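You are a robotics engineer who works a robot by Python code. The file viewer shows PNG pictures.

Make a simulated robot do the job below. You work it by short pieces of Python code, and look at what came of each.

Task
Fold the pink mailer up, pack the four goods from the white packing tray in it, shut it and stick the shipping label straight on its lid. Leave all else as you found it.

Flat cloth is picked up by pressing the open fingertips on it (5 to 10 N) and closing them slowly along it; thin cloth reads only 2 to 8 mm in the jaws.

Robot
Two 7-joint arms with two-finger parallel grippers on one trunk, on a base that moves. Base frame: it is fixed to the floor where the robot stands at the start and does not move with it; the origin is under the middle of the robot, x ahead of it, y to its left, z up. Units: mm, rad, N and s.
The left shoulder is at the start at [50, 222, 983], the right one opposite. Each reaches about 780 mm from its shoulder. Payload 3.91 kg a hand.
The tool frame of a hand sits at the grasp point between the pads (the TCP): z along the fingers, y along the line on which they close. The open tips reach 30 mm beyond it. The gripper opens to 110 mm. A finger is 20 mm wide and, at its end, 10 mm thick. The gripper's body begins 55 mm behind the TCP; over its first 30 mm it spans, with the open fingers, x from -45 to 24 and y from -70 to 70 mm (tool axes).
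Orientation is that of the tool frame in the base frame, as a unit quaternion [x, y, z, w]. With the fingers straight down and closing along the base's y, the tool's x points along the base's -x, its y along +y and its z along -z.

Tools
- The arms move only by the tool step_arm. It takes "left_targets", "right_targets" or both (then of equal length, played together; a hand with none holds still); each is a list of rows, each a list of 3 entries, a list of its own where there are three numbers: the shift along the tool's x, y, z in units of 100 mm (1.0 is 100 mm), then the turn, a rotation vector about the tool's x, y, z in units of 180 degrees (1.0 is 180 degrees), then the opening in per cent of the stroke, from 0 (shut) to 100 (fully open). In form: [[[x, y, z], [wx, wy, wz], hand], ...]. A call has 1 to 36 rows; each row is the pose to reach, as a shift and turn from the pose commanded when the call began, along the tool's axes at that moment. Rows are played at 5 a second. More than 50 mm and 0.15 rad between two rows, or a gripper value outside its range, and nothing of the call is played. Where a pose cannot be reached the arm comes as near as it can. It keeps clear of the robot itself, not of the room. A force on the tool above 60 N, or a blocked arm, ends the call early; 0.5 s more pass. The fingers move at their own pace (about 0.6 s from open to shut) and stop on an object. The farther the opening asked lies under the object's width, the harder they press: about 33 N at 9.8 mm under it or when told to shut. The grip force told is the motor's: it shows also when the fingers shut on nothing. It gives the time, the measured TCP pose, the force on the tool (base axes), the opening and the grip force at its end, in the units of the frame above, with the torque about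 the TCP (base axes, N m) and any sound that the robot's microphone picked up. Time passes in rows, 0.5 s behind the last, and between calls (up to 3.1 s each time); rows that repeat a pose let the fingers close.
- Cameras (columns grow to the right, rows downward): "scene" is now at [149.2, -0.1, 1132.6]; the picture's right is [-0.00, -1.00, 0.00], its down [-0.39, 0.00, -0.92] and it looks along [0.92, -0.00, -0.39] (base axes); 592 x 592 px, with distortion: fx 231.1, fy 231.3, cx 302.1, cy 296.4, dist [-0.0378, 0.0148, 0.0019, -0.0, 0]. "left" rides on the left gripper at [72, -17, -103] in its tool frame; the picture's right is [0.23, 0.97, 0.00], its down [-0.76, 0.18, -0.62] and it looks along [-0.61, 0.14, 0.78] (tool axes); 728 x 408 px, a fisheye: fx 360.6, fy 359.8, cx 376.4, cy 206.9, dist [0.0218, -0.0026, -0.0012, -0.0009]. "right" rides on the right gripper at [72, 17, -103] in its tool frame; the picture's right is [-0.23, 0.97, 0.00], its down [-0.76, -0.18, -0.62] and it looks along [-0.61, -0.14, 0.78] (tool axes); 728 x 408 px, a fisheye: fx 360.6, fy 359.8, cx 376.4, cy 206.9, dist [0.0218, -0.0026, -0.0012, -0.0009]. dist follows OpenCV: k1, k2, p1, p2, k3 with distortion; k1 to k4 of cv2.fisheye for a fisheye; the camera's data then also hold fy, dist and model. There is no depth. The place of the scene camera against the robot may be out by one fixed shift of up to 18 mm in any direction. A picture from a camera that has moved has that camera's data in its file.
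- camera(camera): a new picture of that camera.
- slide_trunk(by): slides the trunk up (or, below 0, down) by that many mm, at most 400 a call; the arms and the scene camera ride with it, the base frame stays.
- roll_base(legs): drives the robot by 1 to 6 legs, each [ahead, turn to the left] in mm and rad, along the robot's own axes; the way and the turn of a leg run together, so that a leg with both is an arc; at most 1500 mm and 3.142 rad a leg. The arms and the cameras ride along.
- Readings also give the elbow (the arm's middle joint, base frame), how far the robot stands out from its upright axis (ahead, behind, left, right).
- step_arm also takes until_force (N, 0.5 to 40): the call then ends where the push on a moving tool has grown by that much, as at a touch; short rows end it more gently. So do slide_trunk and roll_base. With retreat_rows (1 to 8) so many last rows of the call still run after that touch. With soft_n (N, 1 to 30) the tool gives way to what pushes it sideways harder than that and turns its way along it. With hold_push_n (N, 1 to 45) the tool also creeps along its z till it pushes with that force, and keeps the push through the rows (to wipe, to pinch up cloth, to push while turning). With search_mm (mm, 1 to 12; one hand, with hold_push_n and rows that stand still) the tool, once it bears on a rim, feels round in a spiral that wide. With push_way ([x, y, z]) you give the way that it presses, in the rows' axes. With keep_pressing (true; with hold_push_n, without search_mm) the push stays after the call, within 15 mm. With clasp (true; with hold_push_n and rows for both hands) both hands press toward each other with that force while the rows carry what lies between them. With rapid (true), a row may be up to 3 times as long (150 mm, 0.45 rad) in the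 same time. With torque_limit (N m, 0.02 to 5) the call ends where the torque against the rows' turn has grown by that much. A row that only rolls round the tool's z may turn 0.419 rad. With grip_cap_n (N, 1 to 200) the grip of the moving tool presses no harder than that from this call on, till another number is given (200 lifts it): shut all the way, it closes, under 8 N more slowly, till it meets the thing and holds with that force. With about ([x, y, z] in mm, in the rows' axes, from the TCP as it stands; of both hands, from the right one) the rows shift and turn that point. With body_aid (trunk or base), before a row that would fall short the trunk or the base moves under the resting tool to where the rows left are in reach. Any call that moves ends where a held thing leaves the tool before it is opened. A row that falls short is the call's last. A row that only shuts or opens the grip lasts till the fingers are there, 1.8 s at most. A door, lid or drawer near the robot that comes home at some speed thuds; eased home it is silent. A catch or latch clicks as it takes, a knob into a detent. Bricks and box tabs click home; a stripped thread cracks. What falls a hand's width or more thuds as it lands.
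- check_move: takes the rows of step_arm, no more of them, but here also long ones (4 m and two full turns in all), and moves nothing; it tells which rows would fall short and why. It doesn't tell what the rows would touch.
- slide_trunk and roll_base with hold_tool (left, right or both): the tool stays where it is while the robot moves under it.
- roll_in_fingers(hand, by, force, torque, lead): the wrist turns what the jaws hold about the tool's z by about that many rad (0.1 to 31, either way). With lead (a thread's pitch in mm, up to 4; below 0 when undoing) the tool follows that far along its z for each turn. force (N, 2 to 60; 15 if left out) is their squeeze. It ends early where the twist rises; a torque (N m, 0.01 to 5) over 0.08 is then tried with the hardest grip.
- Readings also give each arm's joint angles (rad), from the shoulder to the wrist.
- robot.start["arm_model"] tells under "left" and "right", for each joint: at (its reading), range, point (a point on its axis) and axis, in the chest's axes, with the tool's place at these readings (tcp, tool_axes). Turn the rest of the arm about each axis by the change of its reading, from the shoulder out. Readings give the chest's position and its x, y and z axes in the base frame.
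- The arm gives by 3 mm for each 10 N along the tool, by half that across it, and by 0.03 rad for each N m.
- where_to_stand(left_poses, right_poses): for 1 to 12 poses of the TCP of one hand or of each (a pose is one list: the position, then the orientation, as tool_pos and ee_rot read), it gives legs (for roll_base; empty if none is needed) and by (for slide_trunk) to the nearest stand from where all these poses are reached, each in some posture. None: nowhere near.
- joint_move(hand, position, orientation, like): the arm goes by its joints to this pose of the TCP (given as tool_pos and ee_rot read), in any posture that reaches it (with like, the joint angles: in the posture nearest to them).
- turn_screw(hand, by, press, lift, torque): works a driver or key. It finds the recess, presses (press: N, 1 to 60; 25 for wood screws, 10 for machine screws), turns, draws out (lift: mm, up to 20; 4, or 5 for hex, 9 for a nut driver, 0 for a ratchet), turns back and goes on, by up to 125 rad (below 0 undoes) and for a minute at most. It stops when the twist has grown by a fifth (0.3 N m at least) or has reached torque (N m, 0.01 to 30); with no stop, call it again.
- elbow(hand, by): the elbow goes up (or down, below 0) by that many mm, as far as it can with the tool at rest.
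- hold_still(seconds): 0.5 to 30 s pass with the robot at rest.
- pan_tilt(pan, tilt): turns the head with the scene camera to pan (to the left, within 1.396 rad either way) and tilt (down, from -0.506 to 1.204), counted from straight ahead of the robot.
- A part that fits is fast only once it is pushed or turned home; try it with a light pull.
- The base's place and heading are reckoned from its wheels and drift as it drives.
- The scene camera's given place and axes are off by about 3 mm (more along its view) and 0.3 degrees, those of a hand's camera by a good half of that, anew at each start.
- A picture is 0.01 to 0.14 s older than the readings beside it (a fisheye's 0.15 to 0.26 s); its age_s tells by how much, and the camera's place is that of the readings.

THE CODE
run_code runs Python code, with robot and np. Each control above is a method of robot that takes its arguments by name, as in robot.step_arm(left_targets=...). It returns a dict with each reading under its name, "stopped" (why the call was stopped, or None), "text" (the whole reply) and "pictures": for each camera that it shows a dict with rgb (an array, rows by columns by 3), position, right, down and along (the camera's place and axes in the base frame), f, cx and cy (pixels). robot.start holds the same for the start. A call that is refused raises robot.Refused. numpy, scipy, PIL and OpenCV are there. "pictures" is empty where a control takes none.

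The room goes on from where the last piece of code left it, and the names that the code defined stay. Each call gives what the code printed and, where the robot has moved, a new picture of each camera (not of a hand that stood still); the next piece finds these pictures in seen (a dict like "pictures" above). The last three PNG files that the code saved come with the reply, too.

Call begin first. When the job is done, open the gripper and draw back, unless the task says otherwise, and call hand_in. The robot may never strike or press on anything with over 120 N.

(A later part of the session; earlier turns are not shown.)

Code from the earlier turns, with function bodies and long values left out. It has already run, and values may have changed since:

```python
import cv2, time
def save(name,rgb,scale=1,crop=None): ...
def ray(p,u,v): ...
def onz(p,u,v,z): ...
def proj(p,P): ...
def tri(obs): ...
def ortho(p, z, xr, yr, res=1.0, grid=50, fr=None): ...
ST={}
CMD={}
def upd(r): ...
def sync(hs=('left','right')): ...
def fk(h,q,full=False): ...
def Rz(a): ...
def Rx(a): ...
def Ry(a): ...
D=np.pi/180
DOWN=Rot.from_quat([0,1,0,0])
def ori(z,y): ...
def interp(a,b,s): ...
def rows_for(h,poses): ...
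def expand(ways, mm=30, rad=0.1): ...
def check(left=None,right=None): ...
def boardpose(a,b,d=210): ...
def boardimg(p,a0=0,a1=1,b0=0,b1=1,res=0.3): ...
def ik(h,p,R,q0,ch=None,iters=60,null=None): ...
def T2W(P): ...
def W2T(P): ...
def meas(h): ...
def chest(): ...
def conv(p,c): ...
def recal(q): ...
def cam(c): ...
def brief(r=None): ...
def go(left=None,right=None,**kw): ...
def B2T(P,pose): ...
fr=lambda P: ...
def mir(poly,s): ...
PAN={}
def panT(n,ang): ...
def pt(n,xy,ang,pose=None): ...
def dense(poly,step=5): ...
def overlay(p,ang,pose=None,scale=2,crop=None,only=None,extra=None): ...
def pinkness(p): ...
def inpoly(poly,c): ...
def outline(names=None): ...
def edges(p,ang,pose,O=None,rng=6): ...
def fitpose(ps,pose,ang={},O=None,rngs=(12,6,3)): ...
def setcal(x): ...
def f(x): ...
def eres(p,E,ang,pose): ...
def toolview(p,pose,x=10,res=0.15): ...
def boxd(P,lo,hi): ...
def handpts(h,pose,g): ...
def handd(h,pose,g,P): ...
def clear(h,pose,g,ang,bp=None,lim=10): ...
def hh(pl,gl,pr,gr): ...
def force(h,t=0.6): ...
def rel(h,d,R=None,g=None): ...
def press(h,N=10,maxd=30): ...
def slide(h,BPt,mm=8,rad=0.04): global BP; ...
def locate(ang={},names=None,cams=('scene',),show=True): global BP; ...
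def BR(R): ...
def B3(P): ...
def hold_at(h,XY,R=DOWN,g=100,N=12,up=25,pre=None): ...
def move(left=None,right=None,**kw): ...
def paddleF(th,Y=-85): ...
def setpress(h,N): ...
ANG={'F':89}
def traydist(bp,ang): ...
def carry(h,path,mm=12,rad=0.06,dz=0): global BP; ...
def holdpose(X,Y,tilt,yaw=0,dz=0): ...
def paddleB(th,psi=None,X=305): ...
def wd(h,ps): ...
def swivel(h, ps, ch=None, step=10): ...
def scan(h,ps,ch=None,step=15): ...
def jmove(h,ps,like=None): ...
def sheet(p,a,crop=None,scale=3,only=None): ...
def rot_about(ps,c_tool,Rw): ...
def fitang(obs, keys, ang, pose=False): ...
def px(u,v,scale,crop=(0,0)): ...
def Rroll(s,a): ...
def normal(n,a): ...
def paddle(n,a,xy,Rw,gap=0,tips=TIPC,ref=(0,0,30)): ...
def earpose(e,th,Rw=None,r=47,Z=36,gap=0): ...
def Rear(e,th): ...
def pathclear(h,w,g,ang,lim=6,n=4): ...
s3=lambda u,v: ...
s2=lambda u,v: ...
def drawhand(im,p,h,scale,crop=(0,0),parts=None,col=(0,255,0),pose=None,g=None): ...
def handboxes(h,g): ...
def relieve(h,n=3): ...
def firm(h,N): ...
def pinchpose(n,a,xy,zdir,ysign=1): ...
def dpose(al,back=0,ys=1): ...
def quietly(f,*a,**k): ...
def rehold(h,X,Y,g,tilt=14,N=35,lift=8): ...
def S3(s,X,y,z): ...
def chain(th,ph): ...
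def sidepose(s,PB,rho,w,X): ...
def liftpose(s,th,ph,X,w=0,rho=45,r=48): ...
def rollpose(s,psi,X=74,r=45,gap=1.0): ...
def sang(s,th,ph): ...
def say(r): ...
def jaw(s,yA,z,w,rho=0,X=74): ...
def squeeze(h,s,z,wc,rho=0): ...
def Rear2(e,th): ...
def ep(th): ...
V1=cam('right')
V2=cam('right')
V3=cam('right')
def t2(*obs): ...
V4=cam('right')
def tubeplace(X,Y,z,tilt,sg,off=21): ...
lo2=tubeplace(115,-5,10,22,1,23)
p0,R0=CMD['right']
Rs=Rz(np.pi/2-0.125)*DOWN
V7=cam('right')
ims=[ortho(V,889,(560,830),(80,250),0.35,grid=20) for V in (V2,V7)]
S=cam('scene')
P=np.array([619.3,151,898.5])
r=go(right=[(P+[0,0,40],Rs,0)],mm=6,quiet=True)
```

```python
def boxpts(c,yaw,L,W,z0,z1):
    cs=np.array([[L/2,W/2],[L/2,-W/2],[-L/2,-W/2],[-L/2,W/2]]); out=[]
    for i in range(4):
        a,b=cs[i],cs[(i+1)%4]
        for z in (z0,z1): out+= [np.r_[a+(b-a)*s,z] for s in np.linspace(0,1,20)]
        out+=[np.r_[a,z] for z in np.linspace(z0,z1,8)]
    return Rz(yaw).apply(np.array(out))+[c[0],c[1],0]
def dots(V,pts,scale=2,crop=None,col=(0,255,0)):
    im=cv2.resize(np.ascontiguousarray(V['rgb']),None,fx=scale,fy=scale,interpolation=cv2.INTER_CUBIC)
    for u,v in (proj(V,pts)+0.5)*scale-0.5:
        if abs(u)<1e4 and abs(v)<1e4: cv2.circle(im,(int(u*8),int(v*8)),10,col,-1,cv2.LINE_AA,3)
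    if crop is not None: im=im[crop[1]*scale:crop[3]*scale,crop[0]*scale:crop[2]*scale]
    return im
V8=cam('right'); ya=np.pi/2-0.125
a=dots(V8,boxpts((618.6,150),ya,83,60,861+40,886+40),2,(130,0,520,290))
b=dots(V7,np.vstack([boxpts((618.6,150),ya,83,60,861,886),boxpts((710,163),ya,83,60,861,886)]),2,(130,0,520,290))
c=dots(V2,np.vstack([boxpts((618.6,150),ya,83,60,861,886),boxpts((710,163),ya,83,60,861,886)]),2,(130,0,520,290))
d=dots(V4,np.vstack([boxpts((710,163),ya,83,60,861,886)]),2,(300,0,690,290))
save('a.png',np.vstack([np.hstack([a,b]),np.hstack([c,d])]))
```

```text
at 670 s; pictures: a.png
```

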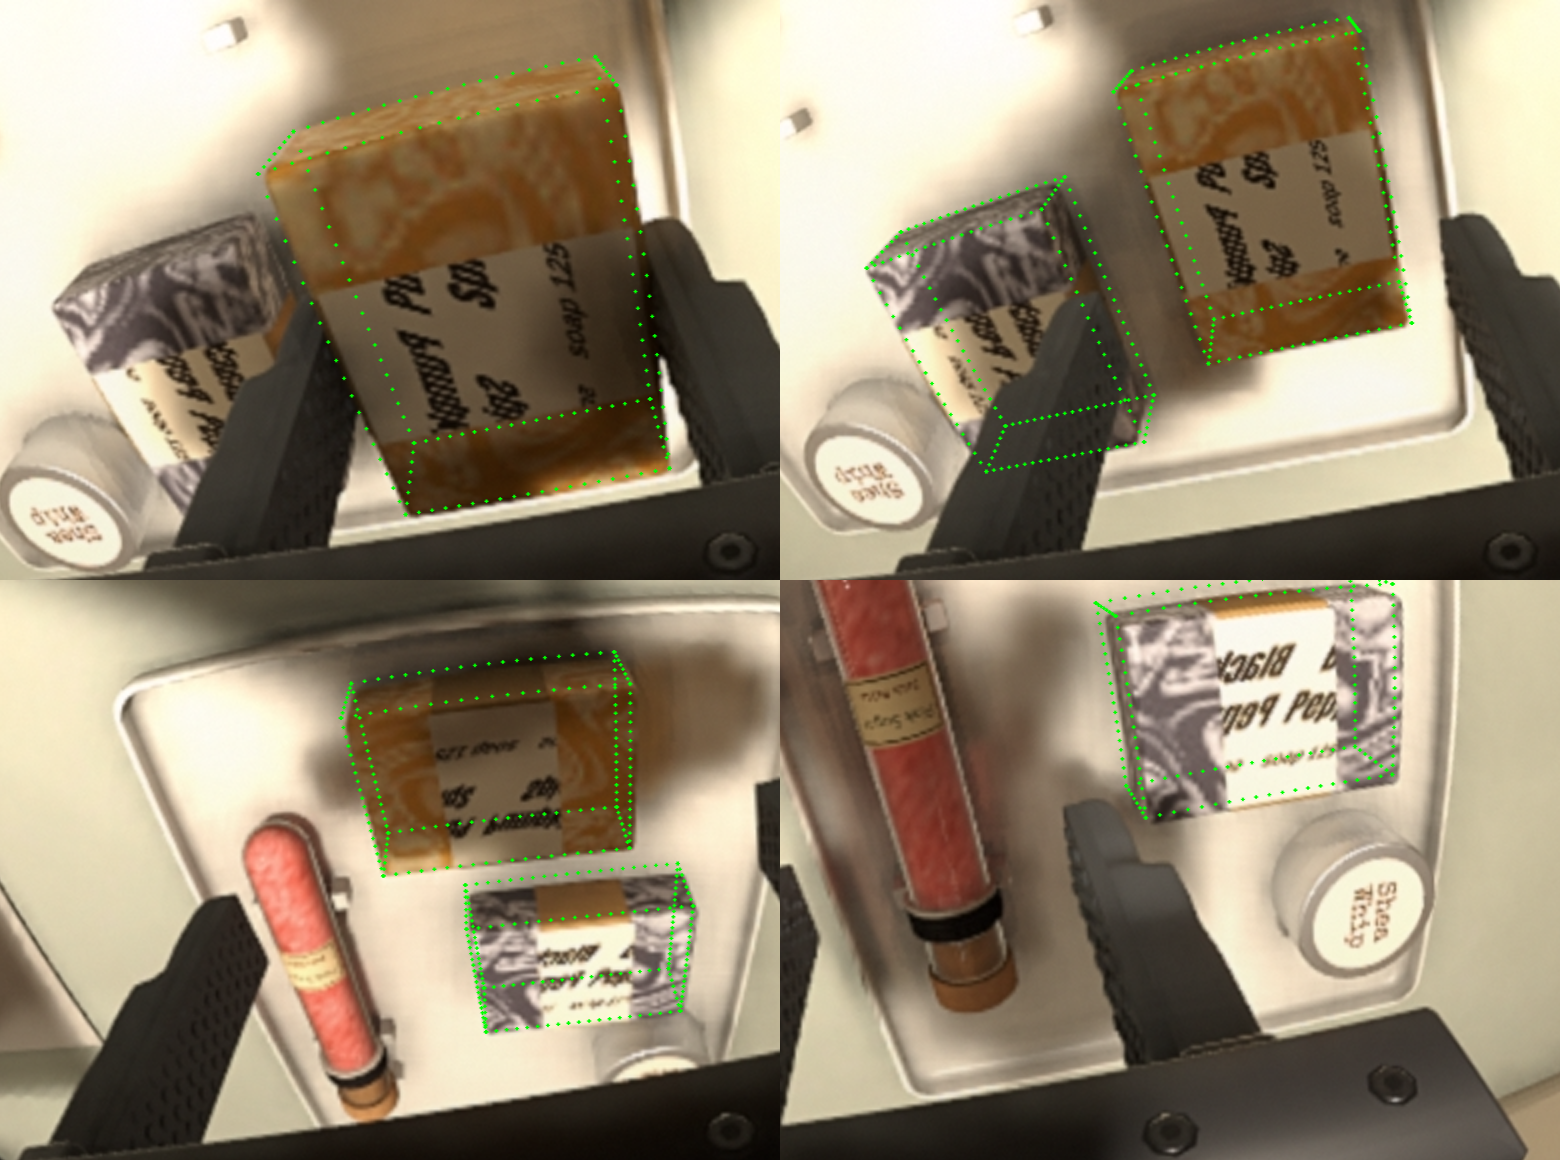

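```python
def soappose(X,Y,dz,yaw=0): return B3(np.array([X,Y,1.3+37+dz])),BR(Rz(yaw)*DOWN)
print(clear('right',soappose(56,58,0),64,ANG,lim=15))
go(right=[(np.array([610,151,1010.]),Rs),(np.array([490,200,1010.]),Rz(0.7)*DOWN),(np.array([478,300,1005.]),BR(DOWN)),soappose(56,56,100),soappose(56,56,75)],mm=22,rad=0.1)
force('right',0.5); V=cam('right')
save('a.png',overlay(V,ANG,scale=2,only=['base','iL','iR','F','B']))
S=cam('scene'); save('b.png',overlay(S,ANG,scale=4,crop=(190,160,420,390)))
```

```text
['base/tip+:8', 'eFL/f+:4', 'eBL/f+:13', 'oL/f+:7', 'sL/f+:-1', 'iL/f+:-1', 'table:10']
t=676.7 stopped=None
  l p=[444.9, 662.0, 1059.2] F=[0.7, -0.7, 0.0] T=[0.0, -0.01, 0.03] w=34.6 gf=0.1 q=[2.23, 1.05, -2.06, 2.23, 1.88, -1.47, 1.07]
  r p=[478.1, 505.0, 974.1] F=[-0.0, -0.4, -1.2] T=[-0.0, 0.01, 0.01] w=59.9 gf=13.0 q=[1.44, 0.05, -1.49, 1.63, 1.44, -1.65, 1.57]
  >>stops so far: 1
at 677 s; pictures: scene, right, a.png, b.png
```

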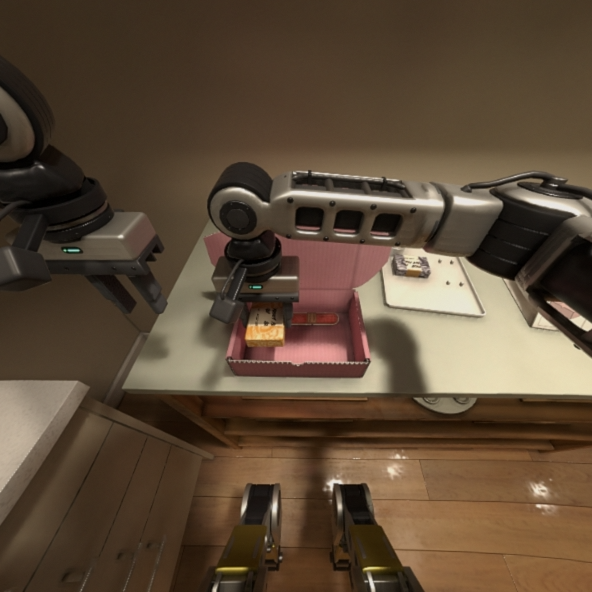

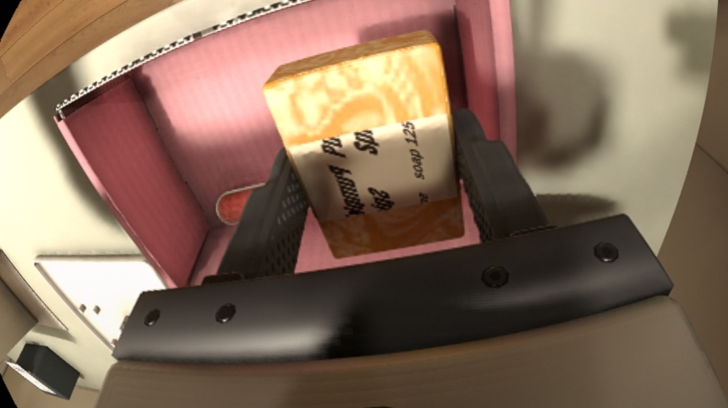

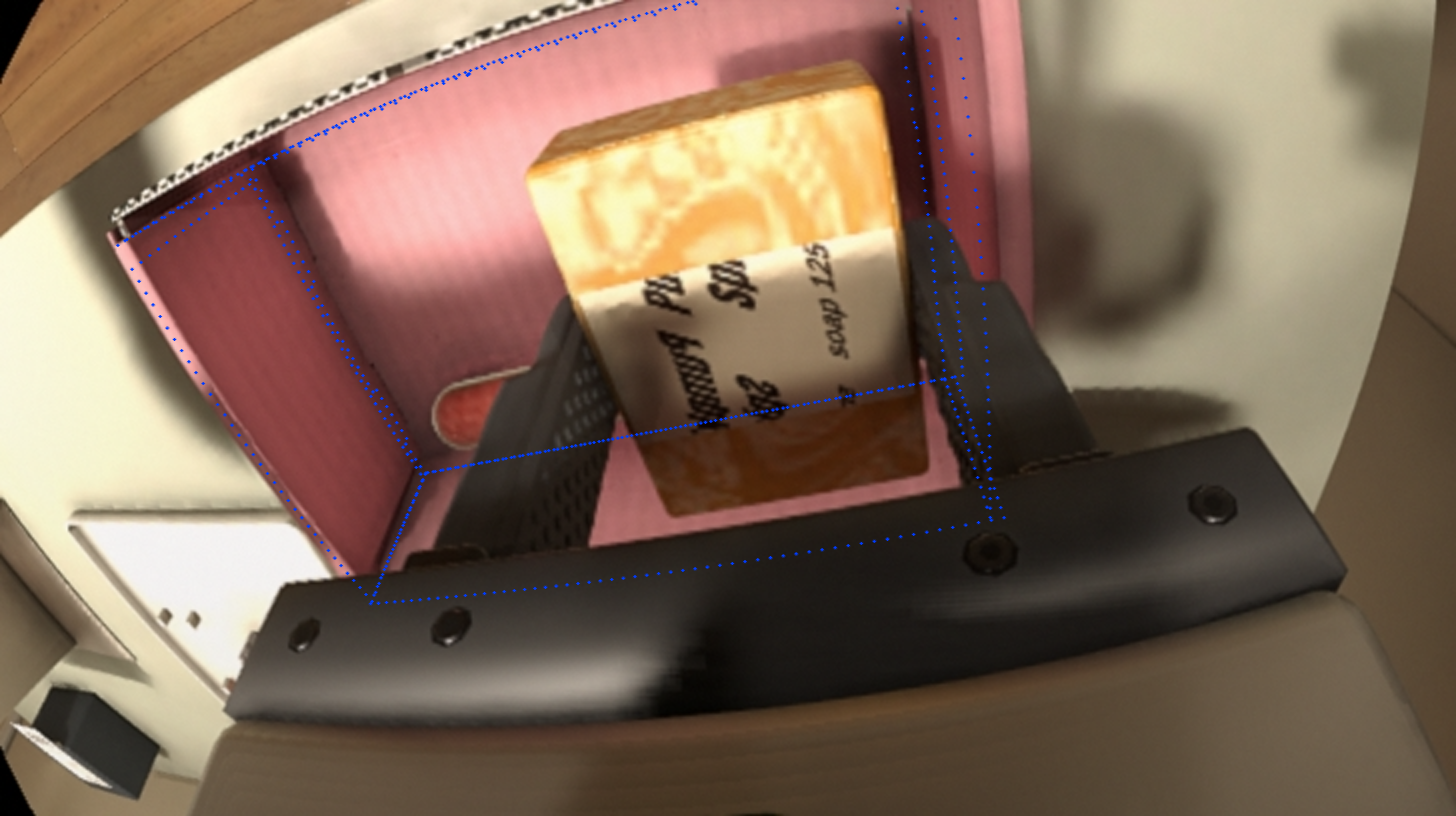

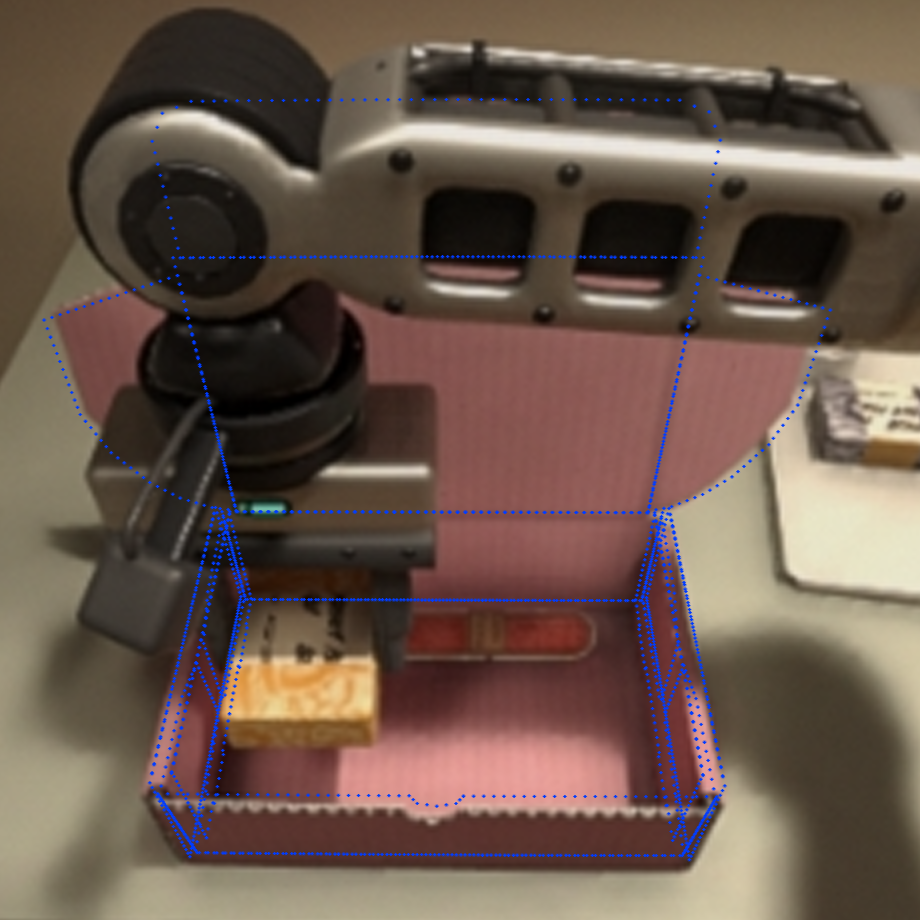

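```python
save('a.png',np.hstack([ortho(V,935,(400,590),(320,590),0.35,grid=10),ortho(V,862.5,(400,590),(320,590),0.35,grid=10)]))
print(pt('sL',dense(PAN['sL'][3],400),ANG).round(1)[:6]); print(PAN['F'][3][:4])
```

```text
[[426.  563.8 934.7]
 [426.1 555.9 934.7]
 [569.5 557.  934.7]
 [569.5 564.9 934.7]]
[(np.float64(0.0), np.float64(112.29426949750007)), (np.float64(-70.24575448742296), np.float64(112.29426949750007)), (np.float64(-70.24575448742296), np.float64(10.883145061431724)), (np.float64(-62.33073989729079), np.float64(7.915014590132164))]
at 677 s; pictures: a.png
```

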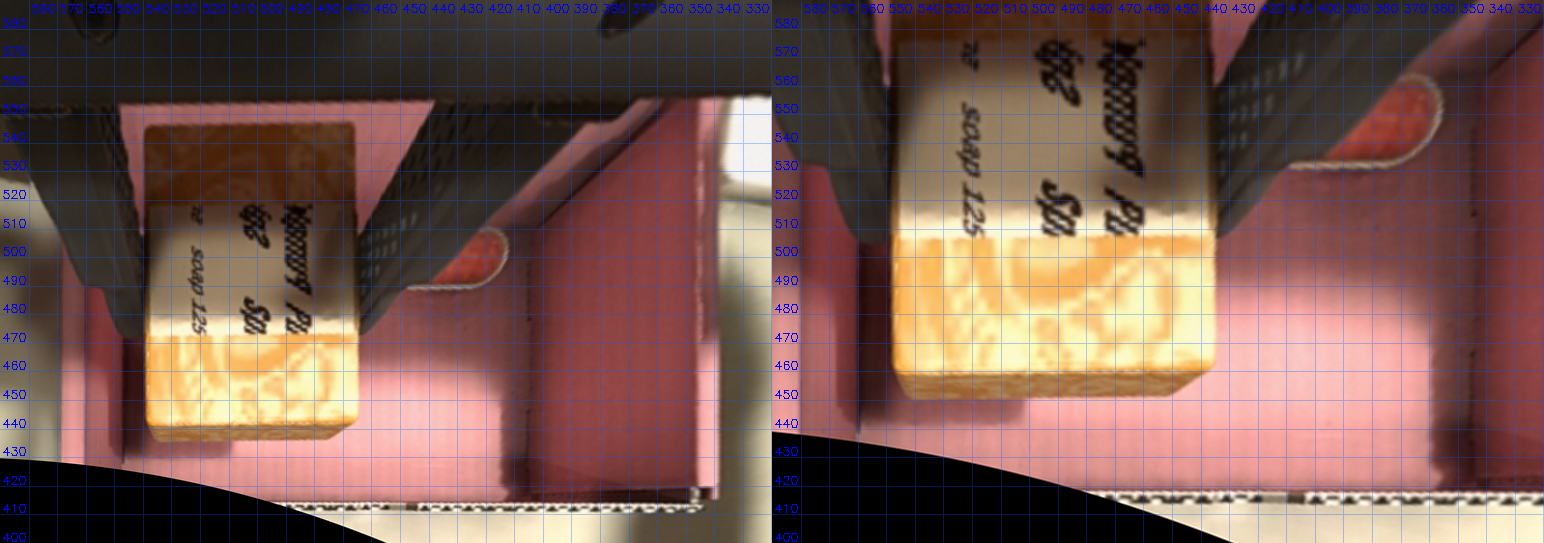

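```python
BP=np.array([419.5,453,0.003]); ANG['F']=84
for Y in (55,56,57): print(Y,clear('right',soappose(59,Y,0),60,ANG,lim=6))
r=go(right=[soappose(59,56,60),soappose(59,56,10)],mm=6,until_force=2.5)
```

```text
55 ['sL/f+:4', 'iL/f+:4']
56 ['sL/f+:3', 'iL/f+:3']
57 ['sL/f+:2', 'iL/f+:2']
t=680.3 stopped=None
  l p=[444.9, 662.0, 1059.3] F=[-0.3, -0.5, 0.3] T=[-0.01, -0.01, -0.02] w=34.6 gf=0.0 q=[2.23, 1.05, -2.06, 2.23, 1.88, -1.47, 1.07]
  r p=[477.1, 508.9, 909.2] F=[-1.2, 0.8, 0.0] T=[0.0, 0.0, -0.02] w=59.9 gf=13.1 q=[1.33, 0.04, -1.58, 1.58, 1.33, -1.55, 1.56]
  >>stops so far: 1
at 680 s; pictures: scene, right
```

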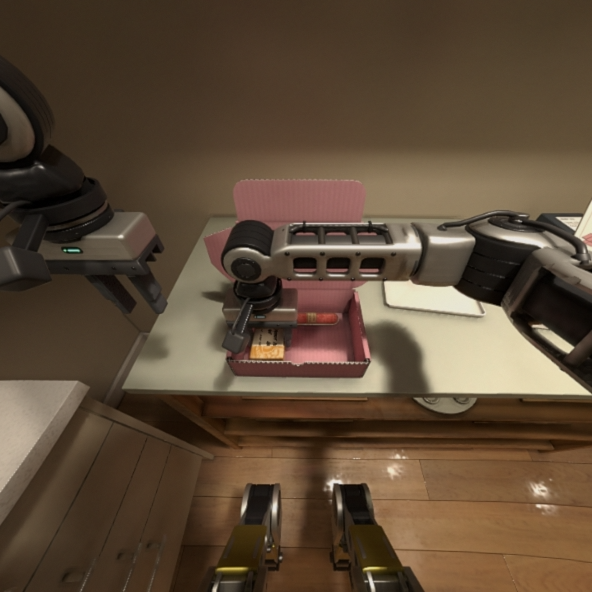

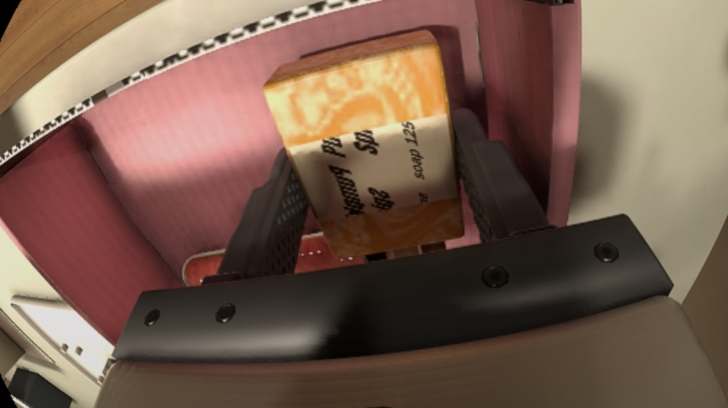

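```python
go(right=[soappose(62,58,8)],mm=3,quiet=True)
r=go(right=[soappose(62,58,-5)],mm=1.5,until_force=2.5,quiet=True); print(meas('right')[0],force('right',0.5))
p0,R0=CMD['right']
r=go(right=[(p0+[0,0,0.5],R0,65/1.1)]*3,quiet=True); print(say(r),force('right',0.5),ST['right_grip_width'])
r=go(right=[(p0+[0,-0.5,25],R0),(p0+[0,-4,100],R0)],mm=8,quiet=True)
force('right',0.5); V=cam('right')
save('a.png',ortho(V,887,(400,590),(320,590),0.3,grid=10))
```

```text
t=683.6 stopped=stopped in row 9 (right hand): the force on the tool changed by as much as was asked; the commanded pose now lies on the row's line, as far along as the tool got
  l p=[444.8, 661.9, 1059.3] F=[0.8, -0.3, 0.0] T=[-0.02, 0.01, -0.03] w=34.6 gf=0.2 q=[2.23, 1.05, -2.06, 2.23, 1.88, -1.47, 1.07]
  r p=[479.2, 510.3, 897.1] F=[0.3, 0.4, 0.8] T=[0.02, -0.02, 0.0] w=59.9 gf=13.2 q=[1.32, 0.03, -1.61, 1.55, 1.32, -1.52, 1.55]
  >>stops so far: 1
[479.157 510.31  897.1  ] [-0.215  0.061 -0.8  ]
['stops so far: 1'] [-0.337 -0.37  -0.5  ] 64.9
at 689 s; pictures: scene, right, a.png
```

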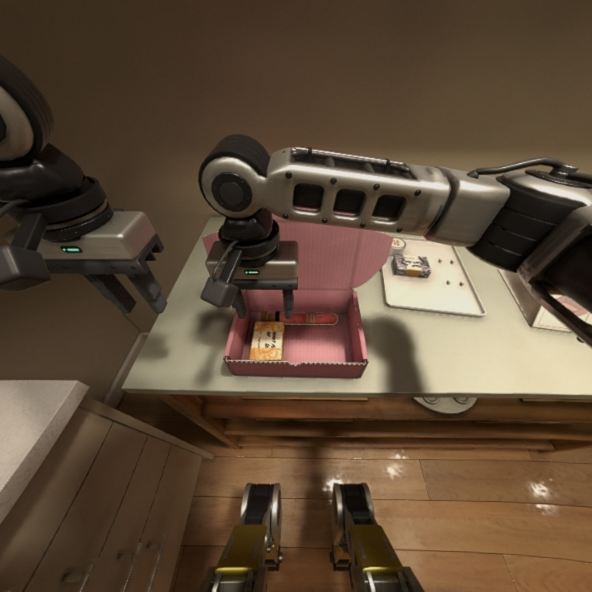

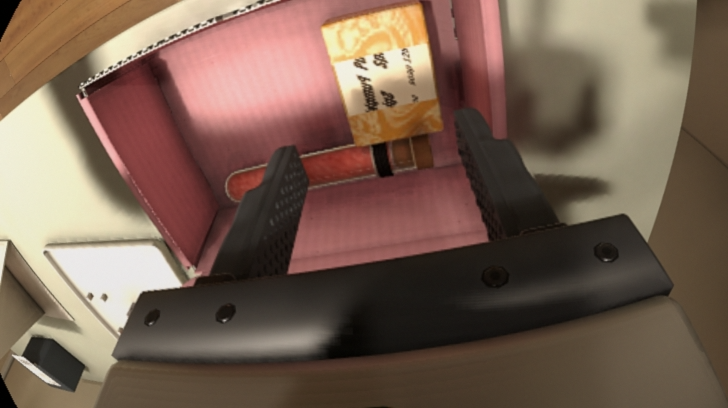

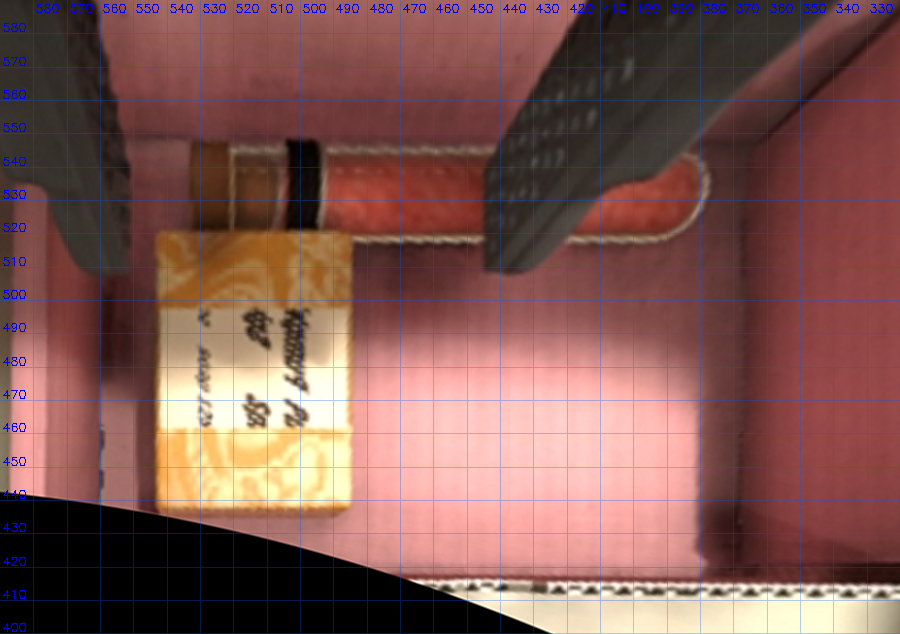

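```python
Pd=np.array([711,163,901.])+Rz(-0.125).apply([0,-10,0])
print(check(right=[(np.array([478,300,1005.]),BR(DOWN)),(np.array([500,180,1010.]),Rz(0.7)*DOWN),(Pd+[0,0,60],Rs,67/1.1),(Pd,Rs)]))
go(right=[(np.array([478,300,1005.]),BR(DOWN)),(np.array([500,180,1010.]),Rz(0.7)*DOWN),(Pd+[0,0,55],Rs,67/1.1)],mm=22); force('right',0.5); V9=cam('right')
def cyl(c,r,z0,z1): return np.array([[c[0]+r*np.cos(t),c[1]+r*np.sin(t),z] for z in (z0,z1) for t in np.linspace(0,2*np.pi,40)])
from scipy.optimize import least_squares
pts=np.vstack([boxpts((711,163),ya,83,60,861,886),cyl((777,183),25,861,900)])
save('a.png',np.vstack([np.hstack([dots(V9,pts,2,(130,0,520,290)),dots(V7,pts,2,(100,0,490,290))]),np.hstack([dots(V3,pts,2,(300,0,690,290)),dots(V4,pts,2,(300,0,690,290))])]))
```

```text
True
t=695.3 stopped=None
  l p=[444.8, 661.9, 1059.3] F=[-0.6, 0.8, -0.6] T=[0.0, 0.0, 0.03] w=34.6 gf=0.1 q=[2.23, 1.05, -2.06, 2.23, 1.89, -1.48, 1.07]
  r p=[709.4, 152.5, 957.0] F=[-0.2, -0.2, -0.2] T=[0.04, -0.04, 0.0] w=66.0 gf=0.0 q=[1.44, 0.54, -1.4, 0.87, 1.42, -1.58, -1.11]
  >>stops so far: 1
at 696 s; pictures: scene, right, a.png
```

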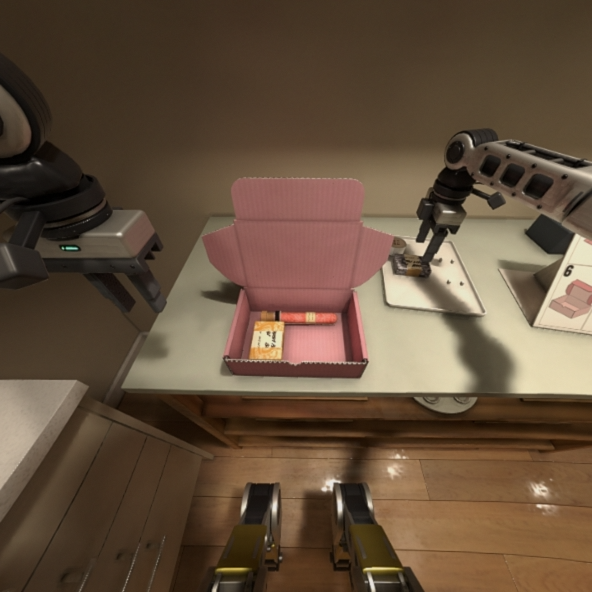

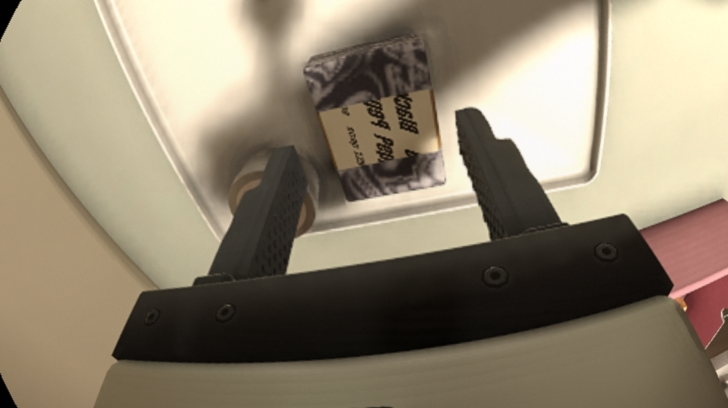

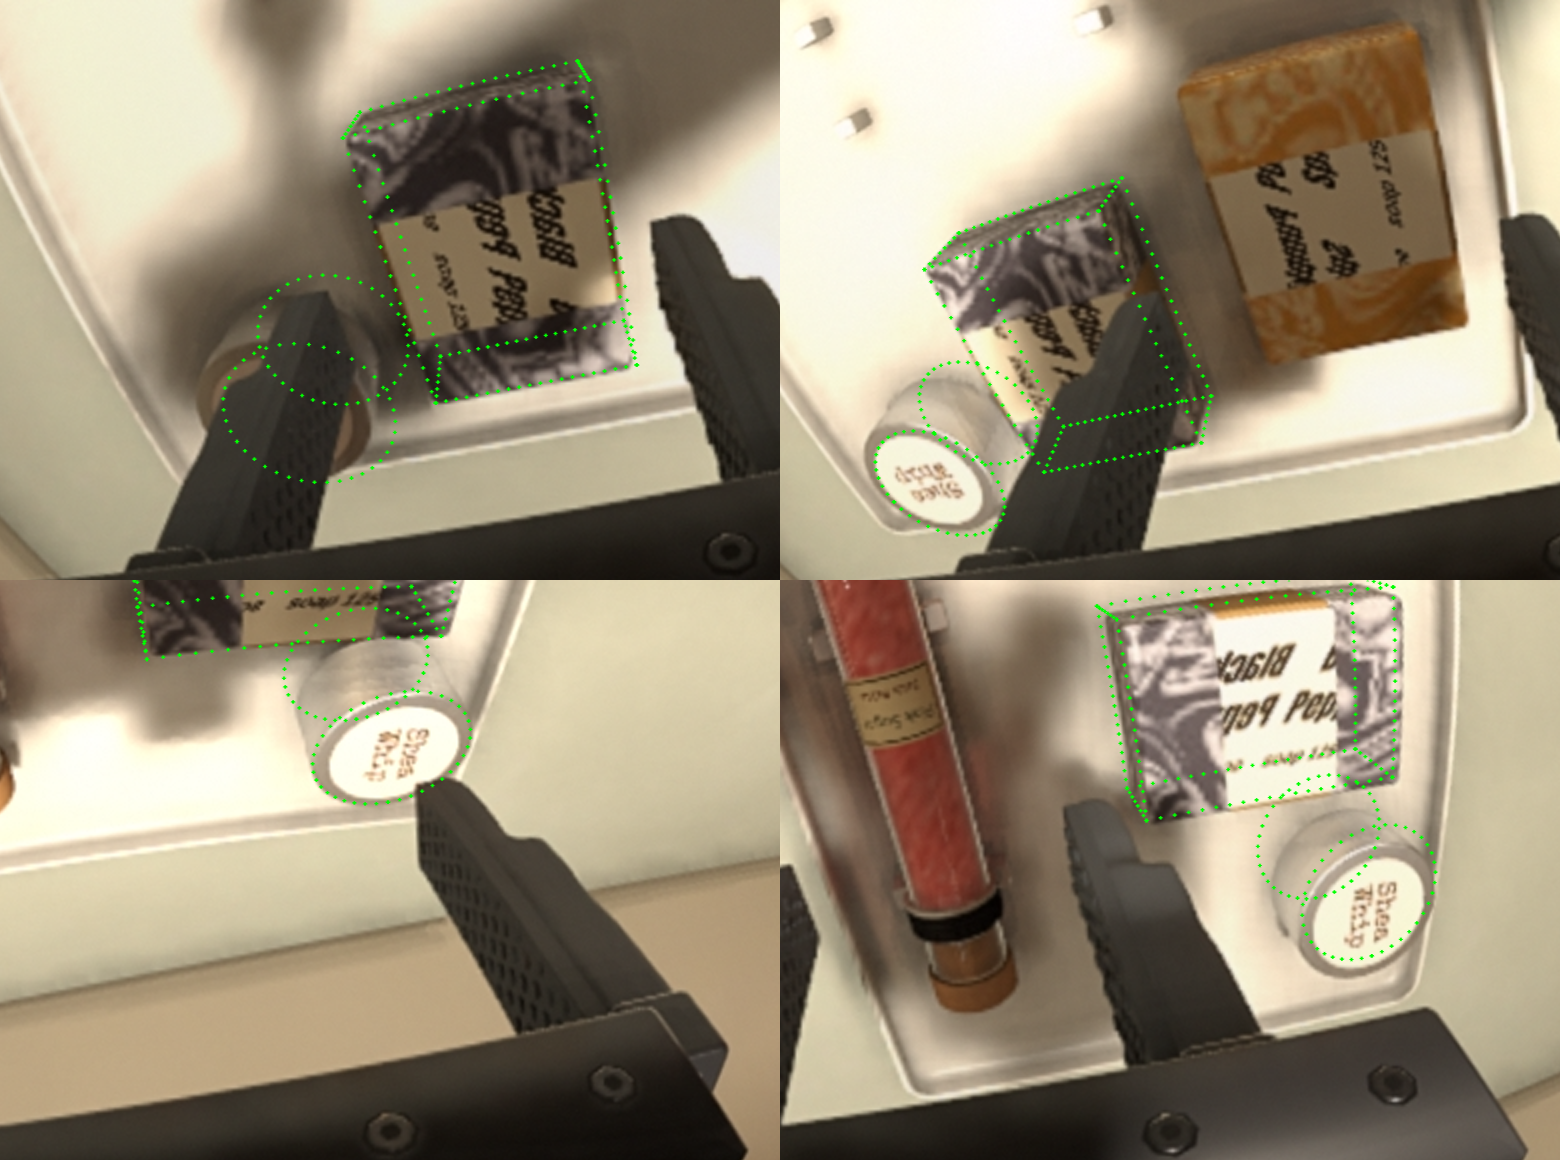

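```python
TIN,e=tri([(V3,497.2,85.8),(V4,593.8,163.8),(V7,174.8,238.8),(V1,482.8,170.8)]); print(TIN,e)
Pd=np.array([711.3,163,899.])+Rz(-0.125).apply([0,-5,0])
go(right=[(Pd+[0,0,35],Rs,68/1.1)],mm=15,quiet=True)
r=go(right=[(Pd,Rs,68/1.1)],mm=4,until_force=3,quiet=True)
assert not r['stopped']
r=go(right=[(Pd,Rs,0)]*3,grip_cap_n=15,quiet=True); print(say(r),force('right',0.6),ST['right_grip_width'],ST['right_gripper_force'])
r=go(right=[(Pd+[0,0,40],Rs,0)],mm=6,quiet=True); print(say(r),force('right',0.6),ST['right_grip_width'],W2T(ST['right_wrist_torque']))
V=cam('right'); save('a.png',dots(V,np.vstack([boxpts((711,163),ya,83,60,901,926),cyl(TIN,26,861,TIN[2])]),2))
```

```text
[791.493 187.269 888.119] [1.7, 0.9, 1.3, 1.0]
['stops so far: 1'] [-0.673 -0.74   0.4  ] 59.6 13.3
['stops so far: 1'] [ 0.366 -0.846 -1.3  ] 59.6 [-0.02  -0.055  0.03 ]
at 703 s; pictures: scene, right, a.png
```

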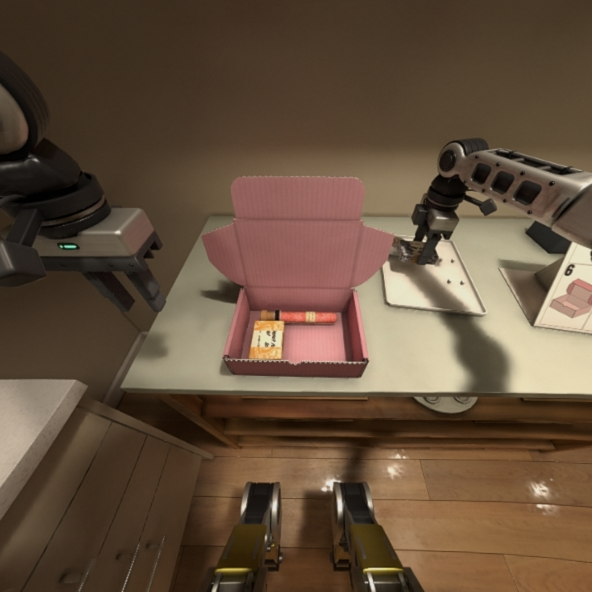

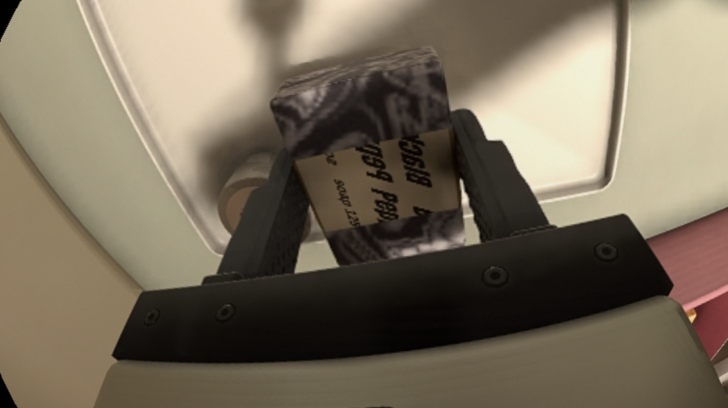

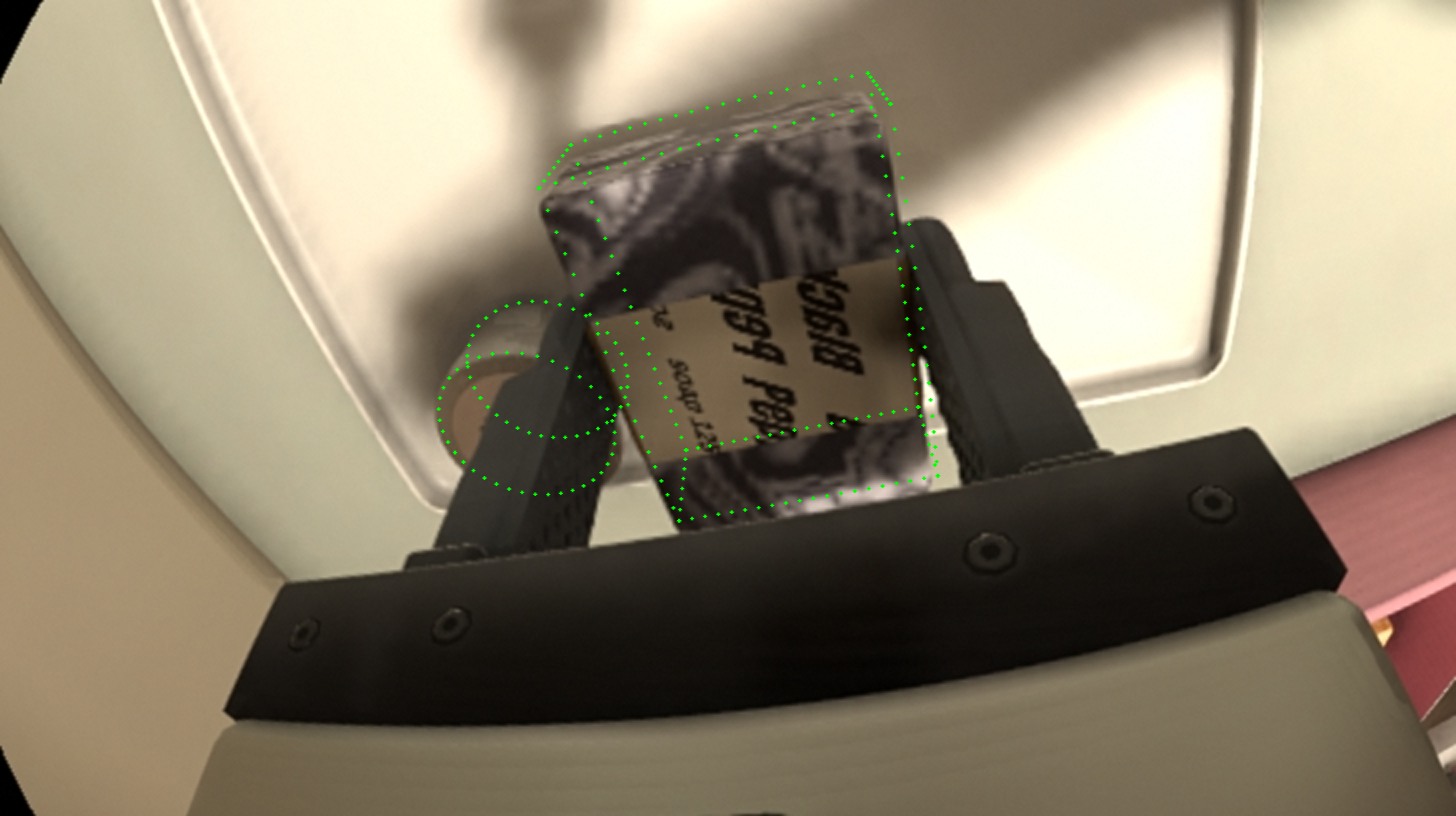

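```python
BP=np.array([419.5,456.5,0.003])
go(right=[(np.array([690,151,1010.]),Rs),(np.array([490,200,1010.]),Rz(0.7)*DOWN),(np.array([474,300,1005.]),BR(DOWN)),soappose(52,-57,100),soappose(52,-57,60)],mm=22,rad=0.1)
force('right',0.5); V=cam('right')
save('a.png',np.hstack([ortho(V,935,(400,590),(320,590),0.35,grid=10),ortho(V,880,(400,590),(320,590),0.35,grid=10)]))
```

```text
t=708.9 stopped=None
  l p=[445.0, 661.9, 1059.3] F=[0.4, -0.3, -0.1] T=[0.01, 0.01, 0.01] w=34.6 gf=0.0 q=[2.24, 1.05, -2.07, 2.23, 1.89, -1.47, 1.06]
  r p=[472.6, 398.5, 958.3] F=[0.4, 0.3, -1.0] T=[0.02, -0.03, -0.03] w=59.6 gf=13.3 q=[1.4, 0.4, -1.5, 1.95, 1.42, -1.63, 1.54]
  >>stops so far: 1
at 709 s; pictures: scene, right, a.png
```

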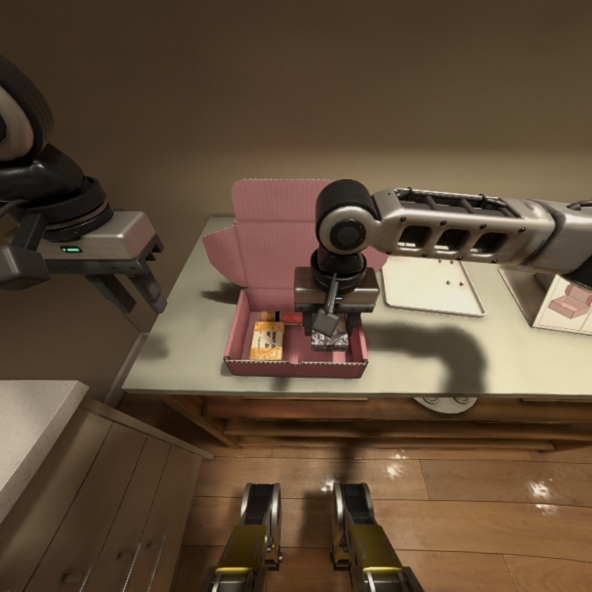

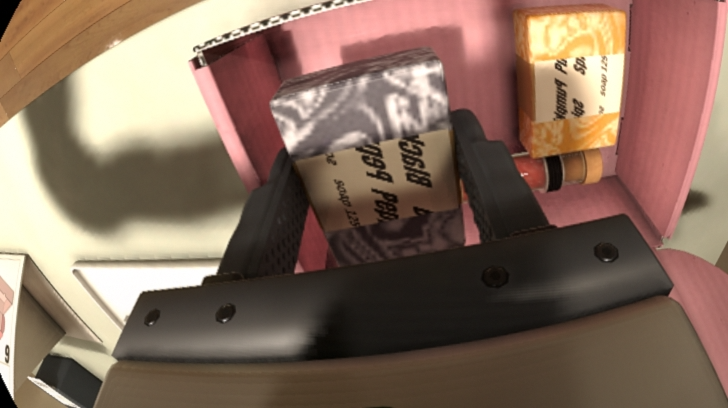

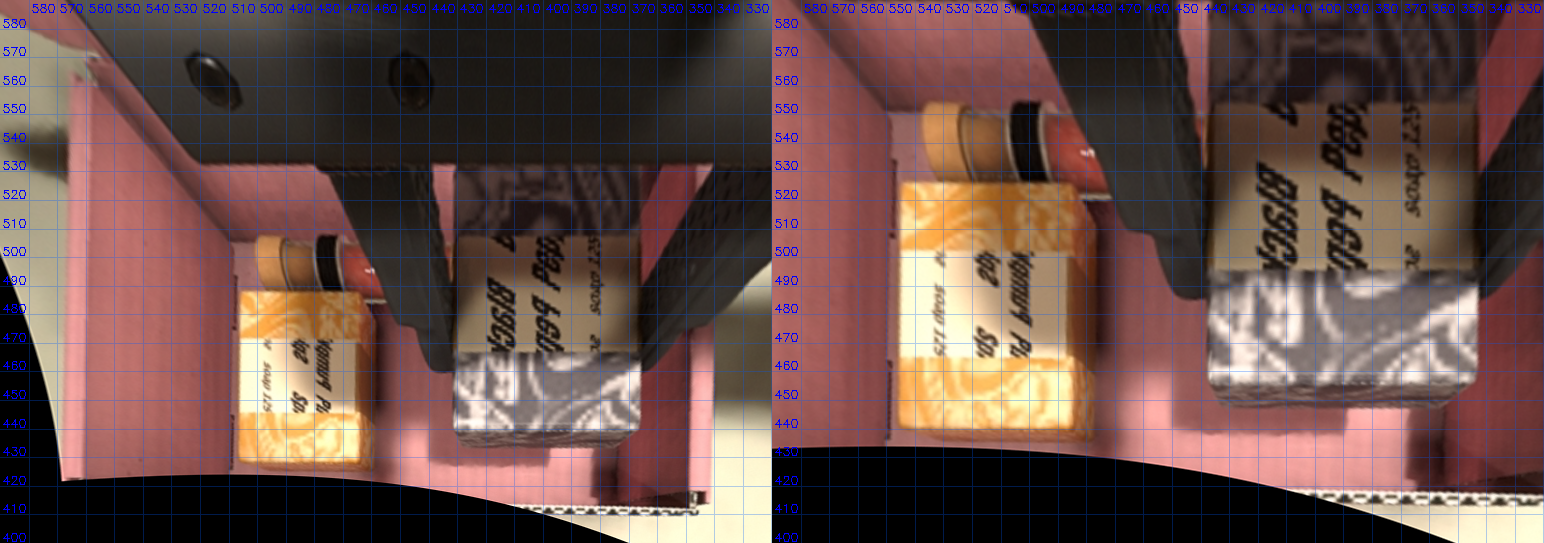

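```python
BP=np.array([419.5,455,0.0])
r=go(right=[soappose(50,-56.5,50),soappose(50,-56.5,8)],mm=6,until_force=2.5,quiet=True); assert not r['stopped']
go(right=[soappose(52,-57.5,7)],mm=3,quiet=True)
r=go(right=[soappose(52,-57.5,-5)],mm=1.5,until_force=2.5,quiet=True); print(meas('right')[0],force('right',0.5))
p0,R0=CMD['right']
r=go(right=[(p0+[0,0,0.5],R0,64/1.1)]*3,quiet=True); print(say(r),force('right',0.5),ST['right_grip_width'])
r=go(right=[(p0+[0,0.5,25],R0),(p0+[0,5,70],R0),(p0+[15,50,110],R0)],mm=8,quiet=True)
force('right',0.5); V=cam('right')
save('a.png',np.hstack([ortho(V,935,(400,590),(320,590),0.35,grid=10),ortho(V,886,(400,590),(320,590),0.35,grid=10)]))
```

```text
t=714.7 stopped=stopped in row 8 (right hand): the force on the tool changed by as much as was asked; the commanded pose now lies on the row's line, as far along as the tool got
  l p=[444.8, 661.9, 1059.3] F=[0.4, -0.9, -0.4] T=[0.02, -0.01, -0.02] w=34.6 gf=0.1 q=[2.24, 1.05, -2.07, 2.23, 1.89, -1.47, 1.06]
  r p=[471.9, 397.4, 897.8] F=[0.4, -0.3, 0.8] T=[0.03, 0.04, 0.0] w=59.6 gf=12.9 q=[1.28, 0.41, -1.58, 1.91, 1.28, -1.54, 1.52]
  >>stops so far: 1
[471.934 397.443 897.8  ] [ 0.43  -0.121  0.3  ]
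['stops so far: 1'] [ 0.234 -0.159 -0.1  ] 63.7
at 721 s; pictures: scene, right, a.png
```

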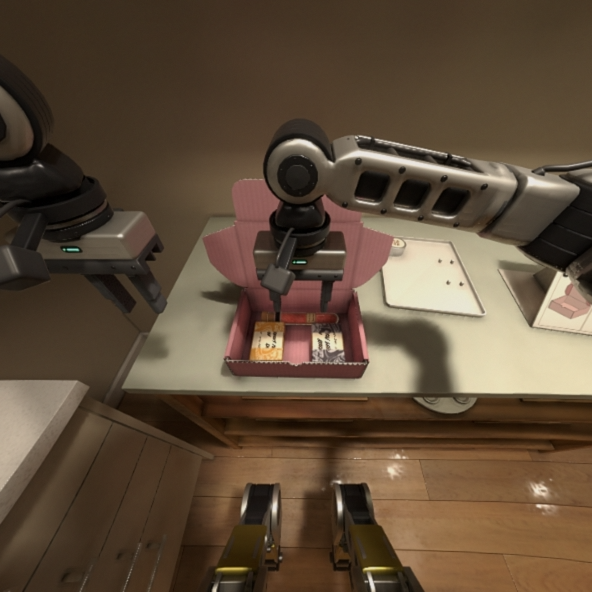

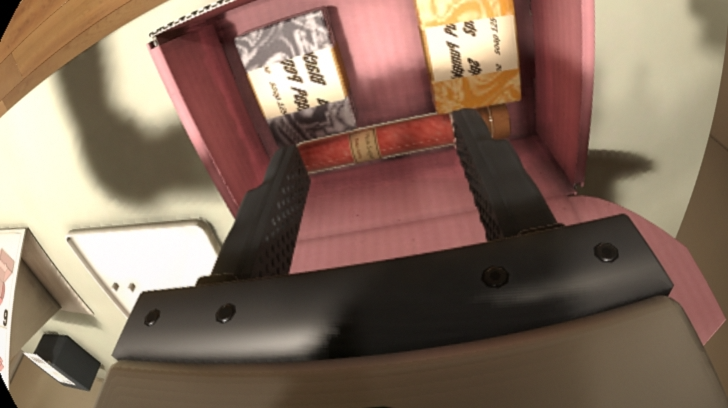

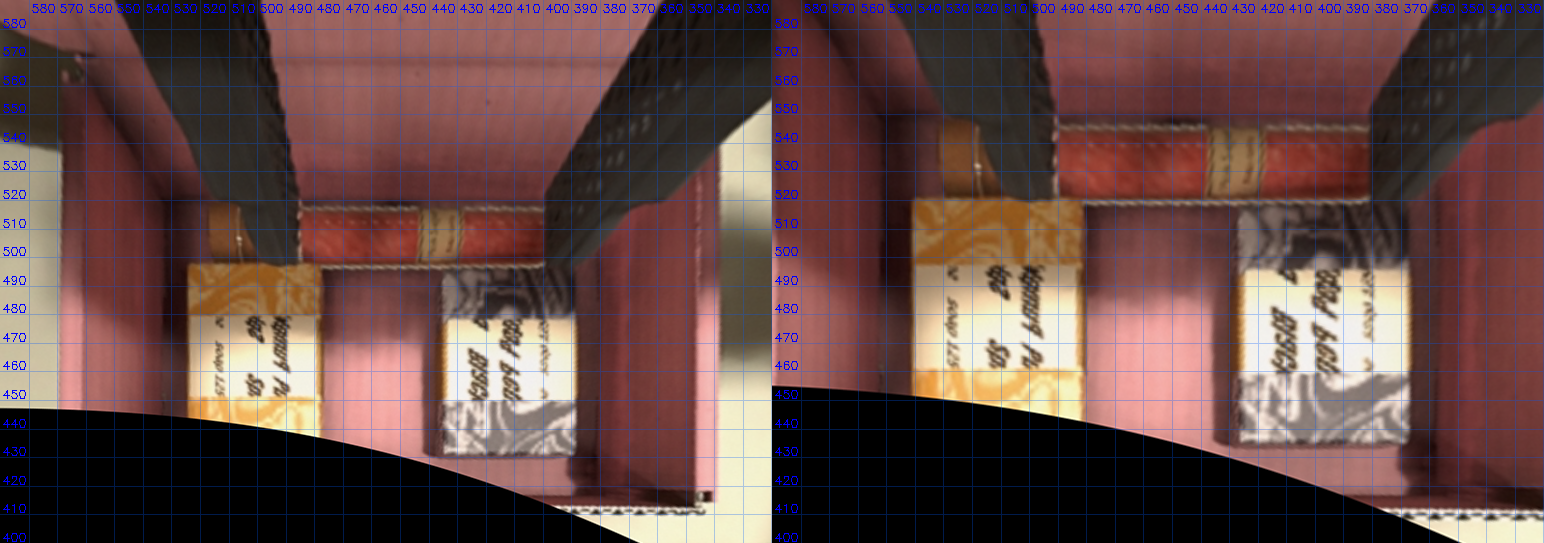

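```python
R0=BR(DOWN); P=np.array([478.5,454.2,901.])
go(right=[(P+[0,0,70],R0,20/1.1)],mm=12,quiet=True)
r=go(right=[(P,R0,20/1.1)],mm=6,until_force=3,quiet=True); assert not r['stopped']
r=go(right=[(P,R0,w/1.1) for w in (26,30,33,36,39,42,42,42)],quiet=True); print(force('right',0.5),ST['right_grip_width'],ST['right_gripper_force'])
r=go(right=[(P,R0,28/1.1)]*2+[(P+[0,0,85],R0,28/1.1)],mm=12,quiet=True)
force('right',0.5); V=cam('right')
save('a.png',np.hstack([ortho(V,935,(400,590),(320,590),0.35,grid=10),ortho(V,886,(400,590),(320,590),0.35,grid=10)]))
for tilt in (10,15,20,25):
    Rq=Ry(-tilt*D)*DOWN; q=(np.array([791.5,187,876.])-Rq.apply([0,0,20]),Rq,70/1.1)
    print(tilt,wd('right',q) if False else '',check(right=[(np.array([478,300,1005.]),BR(DOWN)),(np.array([520,180,1010.]),DOWN),(q[0]+[0,0,60],Rq),q]))
```

```text
[ 0.589  0.113 -0.3  ] 41.8 0.1
CHECK: right hand would fall short: row 3, 4 (row 3: the arm is stretched; short by 5.0 mm and 0.0 rad; the last pose is in reach with the trunk moved by -100.0 mm; with body_aid the robot looks for a place from which the rows are in reach)
10  False
15  True
20  True
25  True
at 732 s; pictures: scene, right, a.png
```

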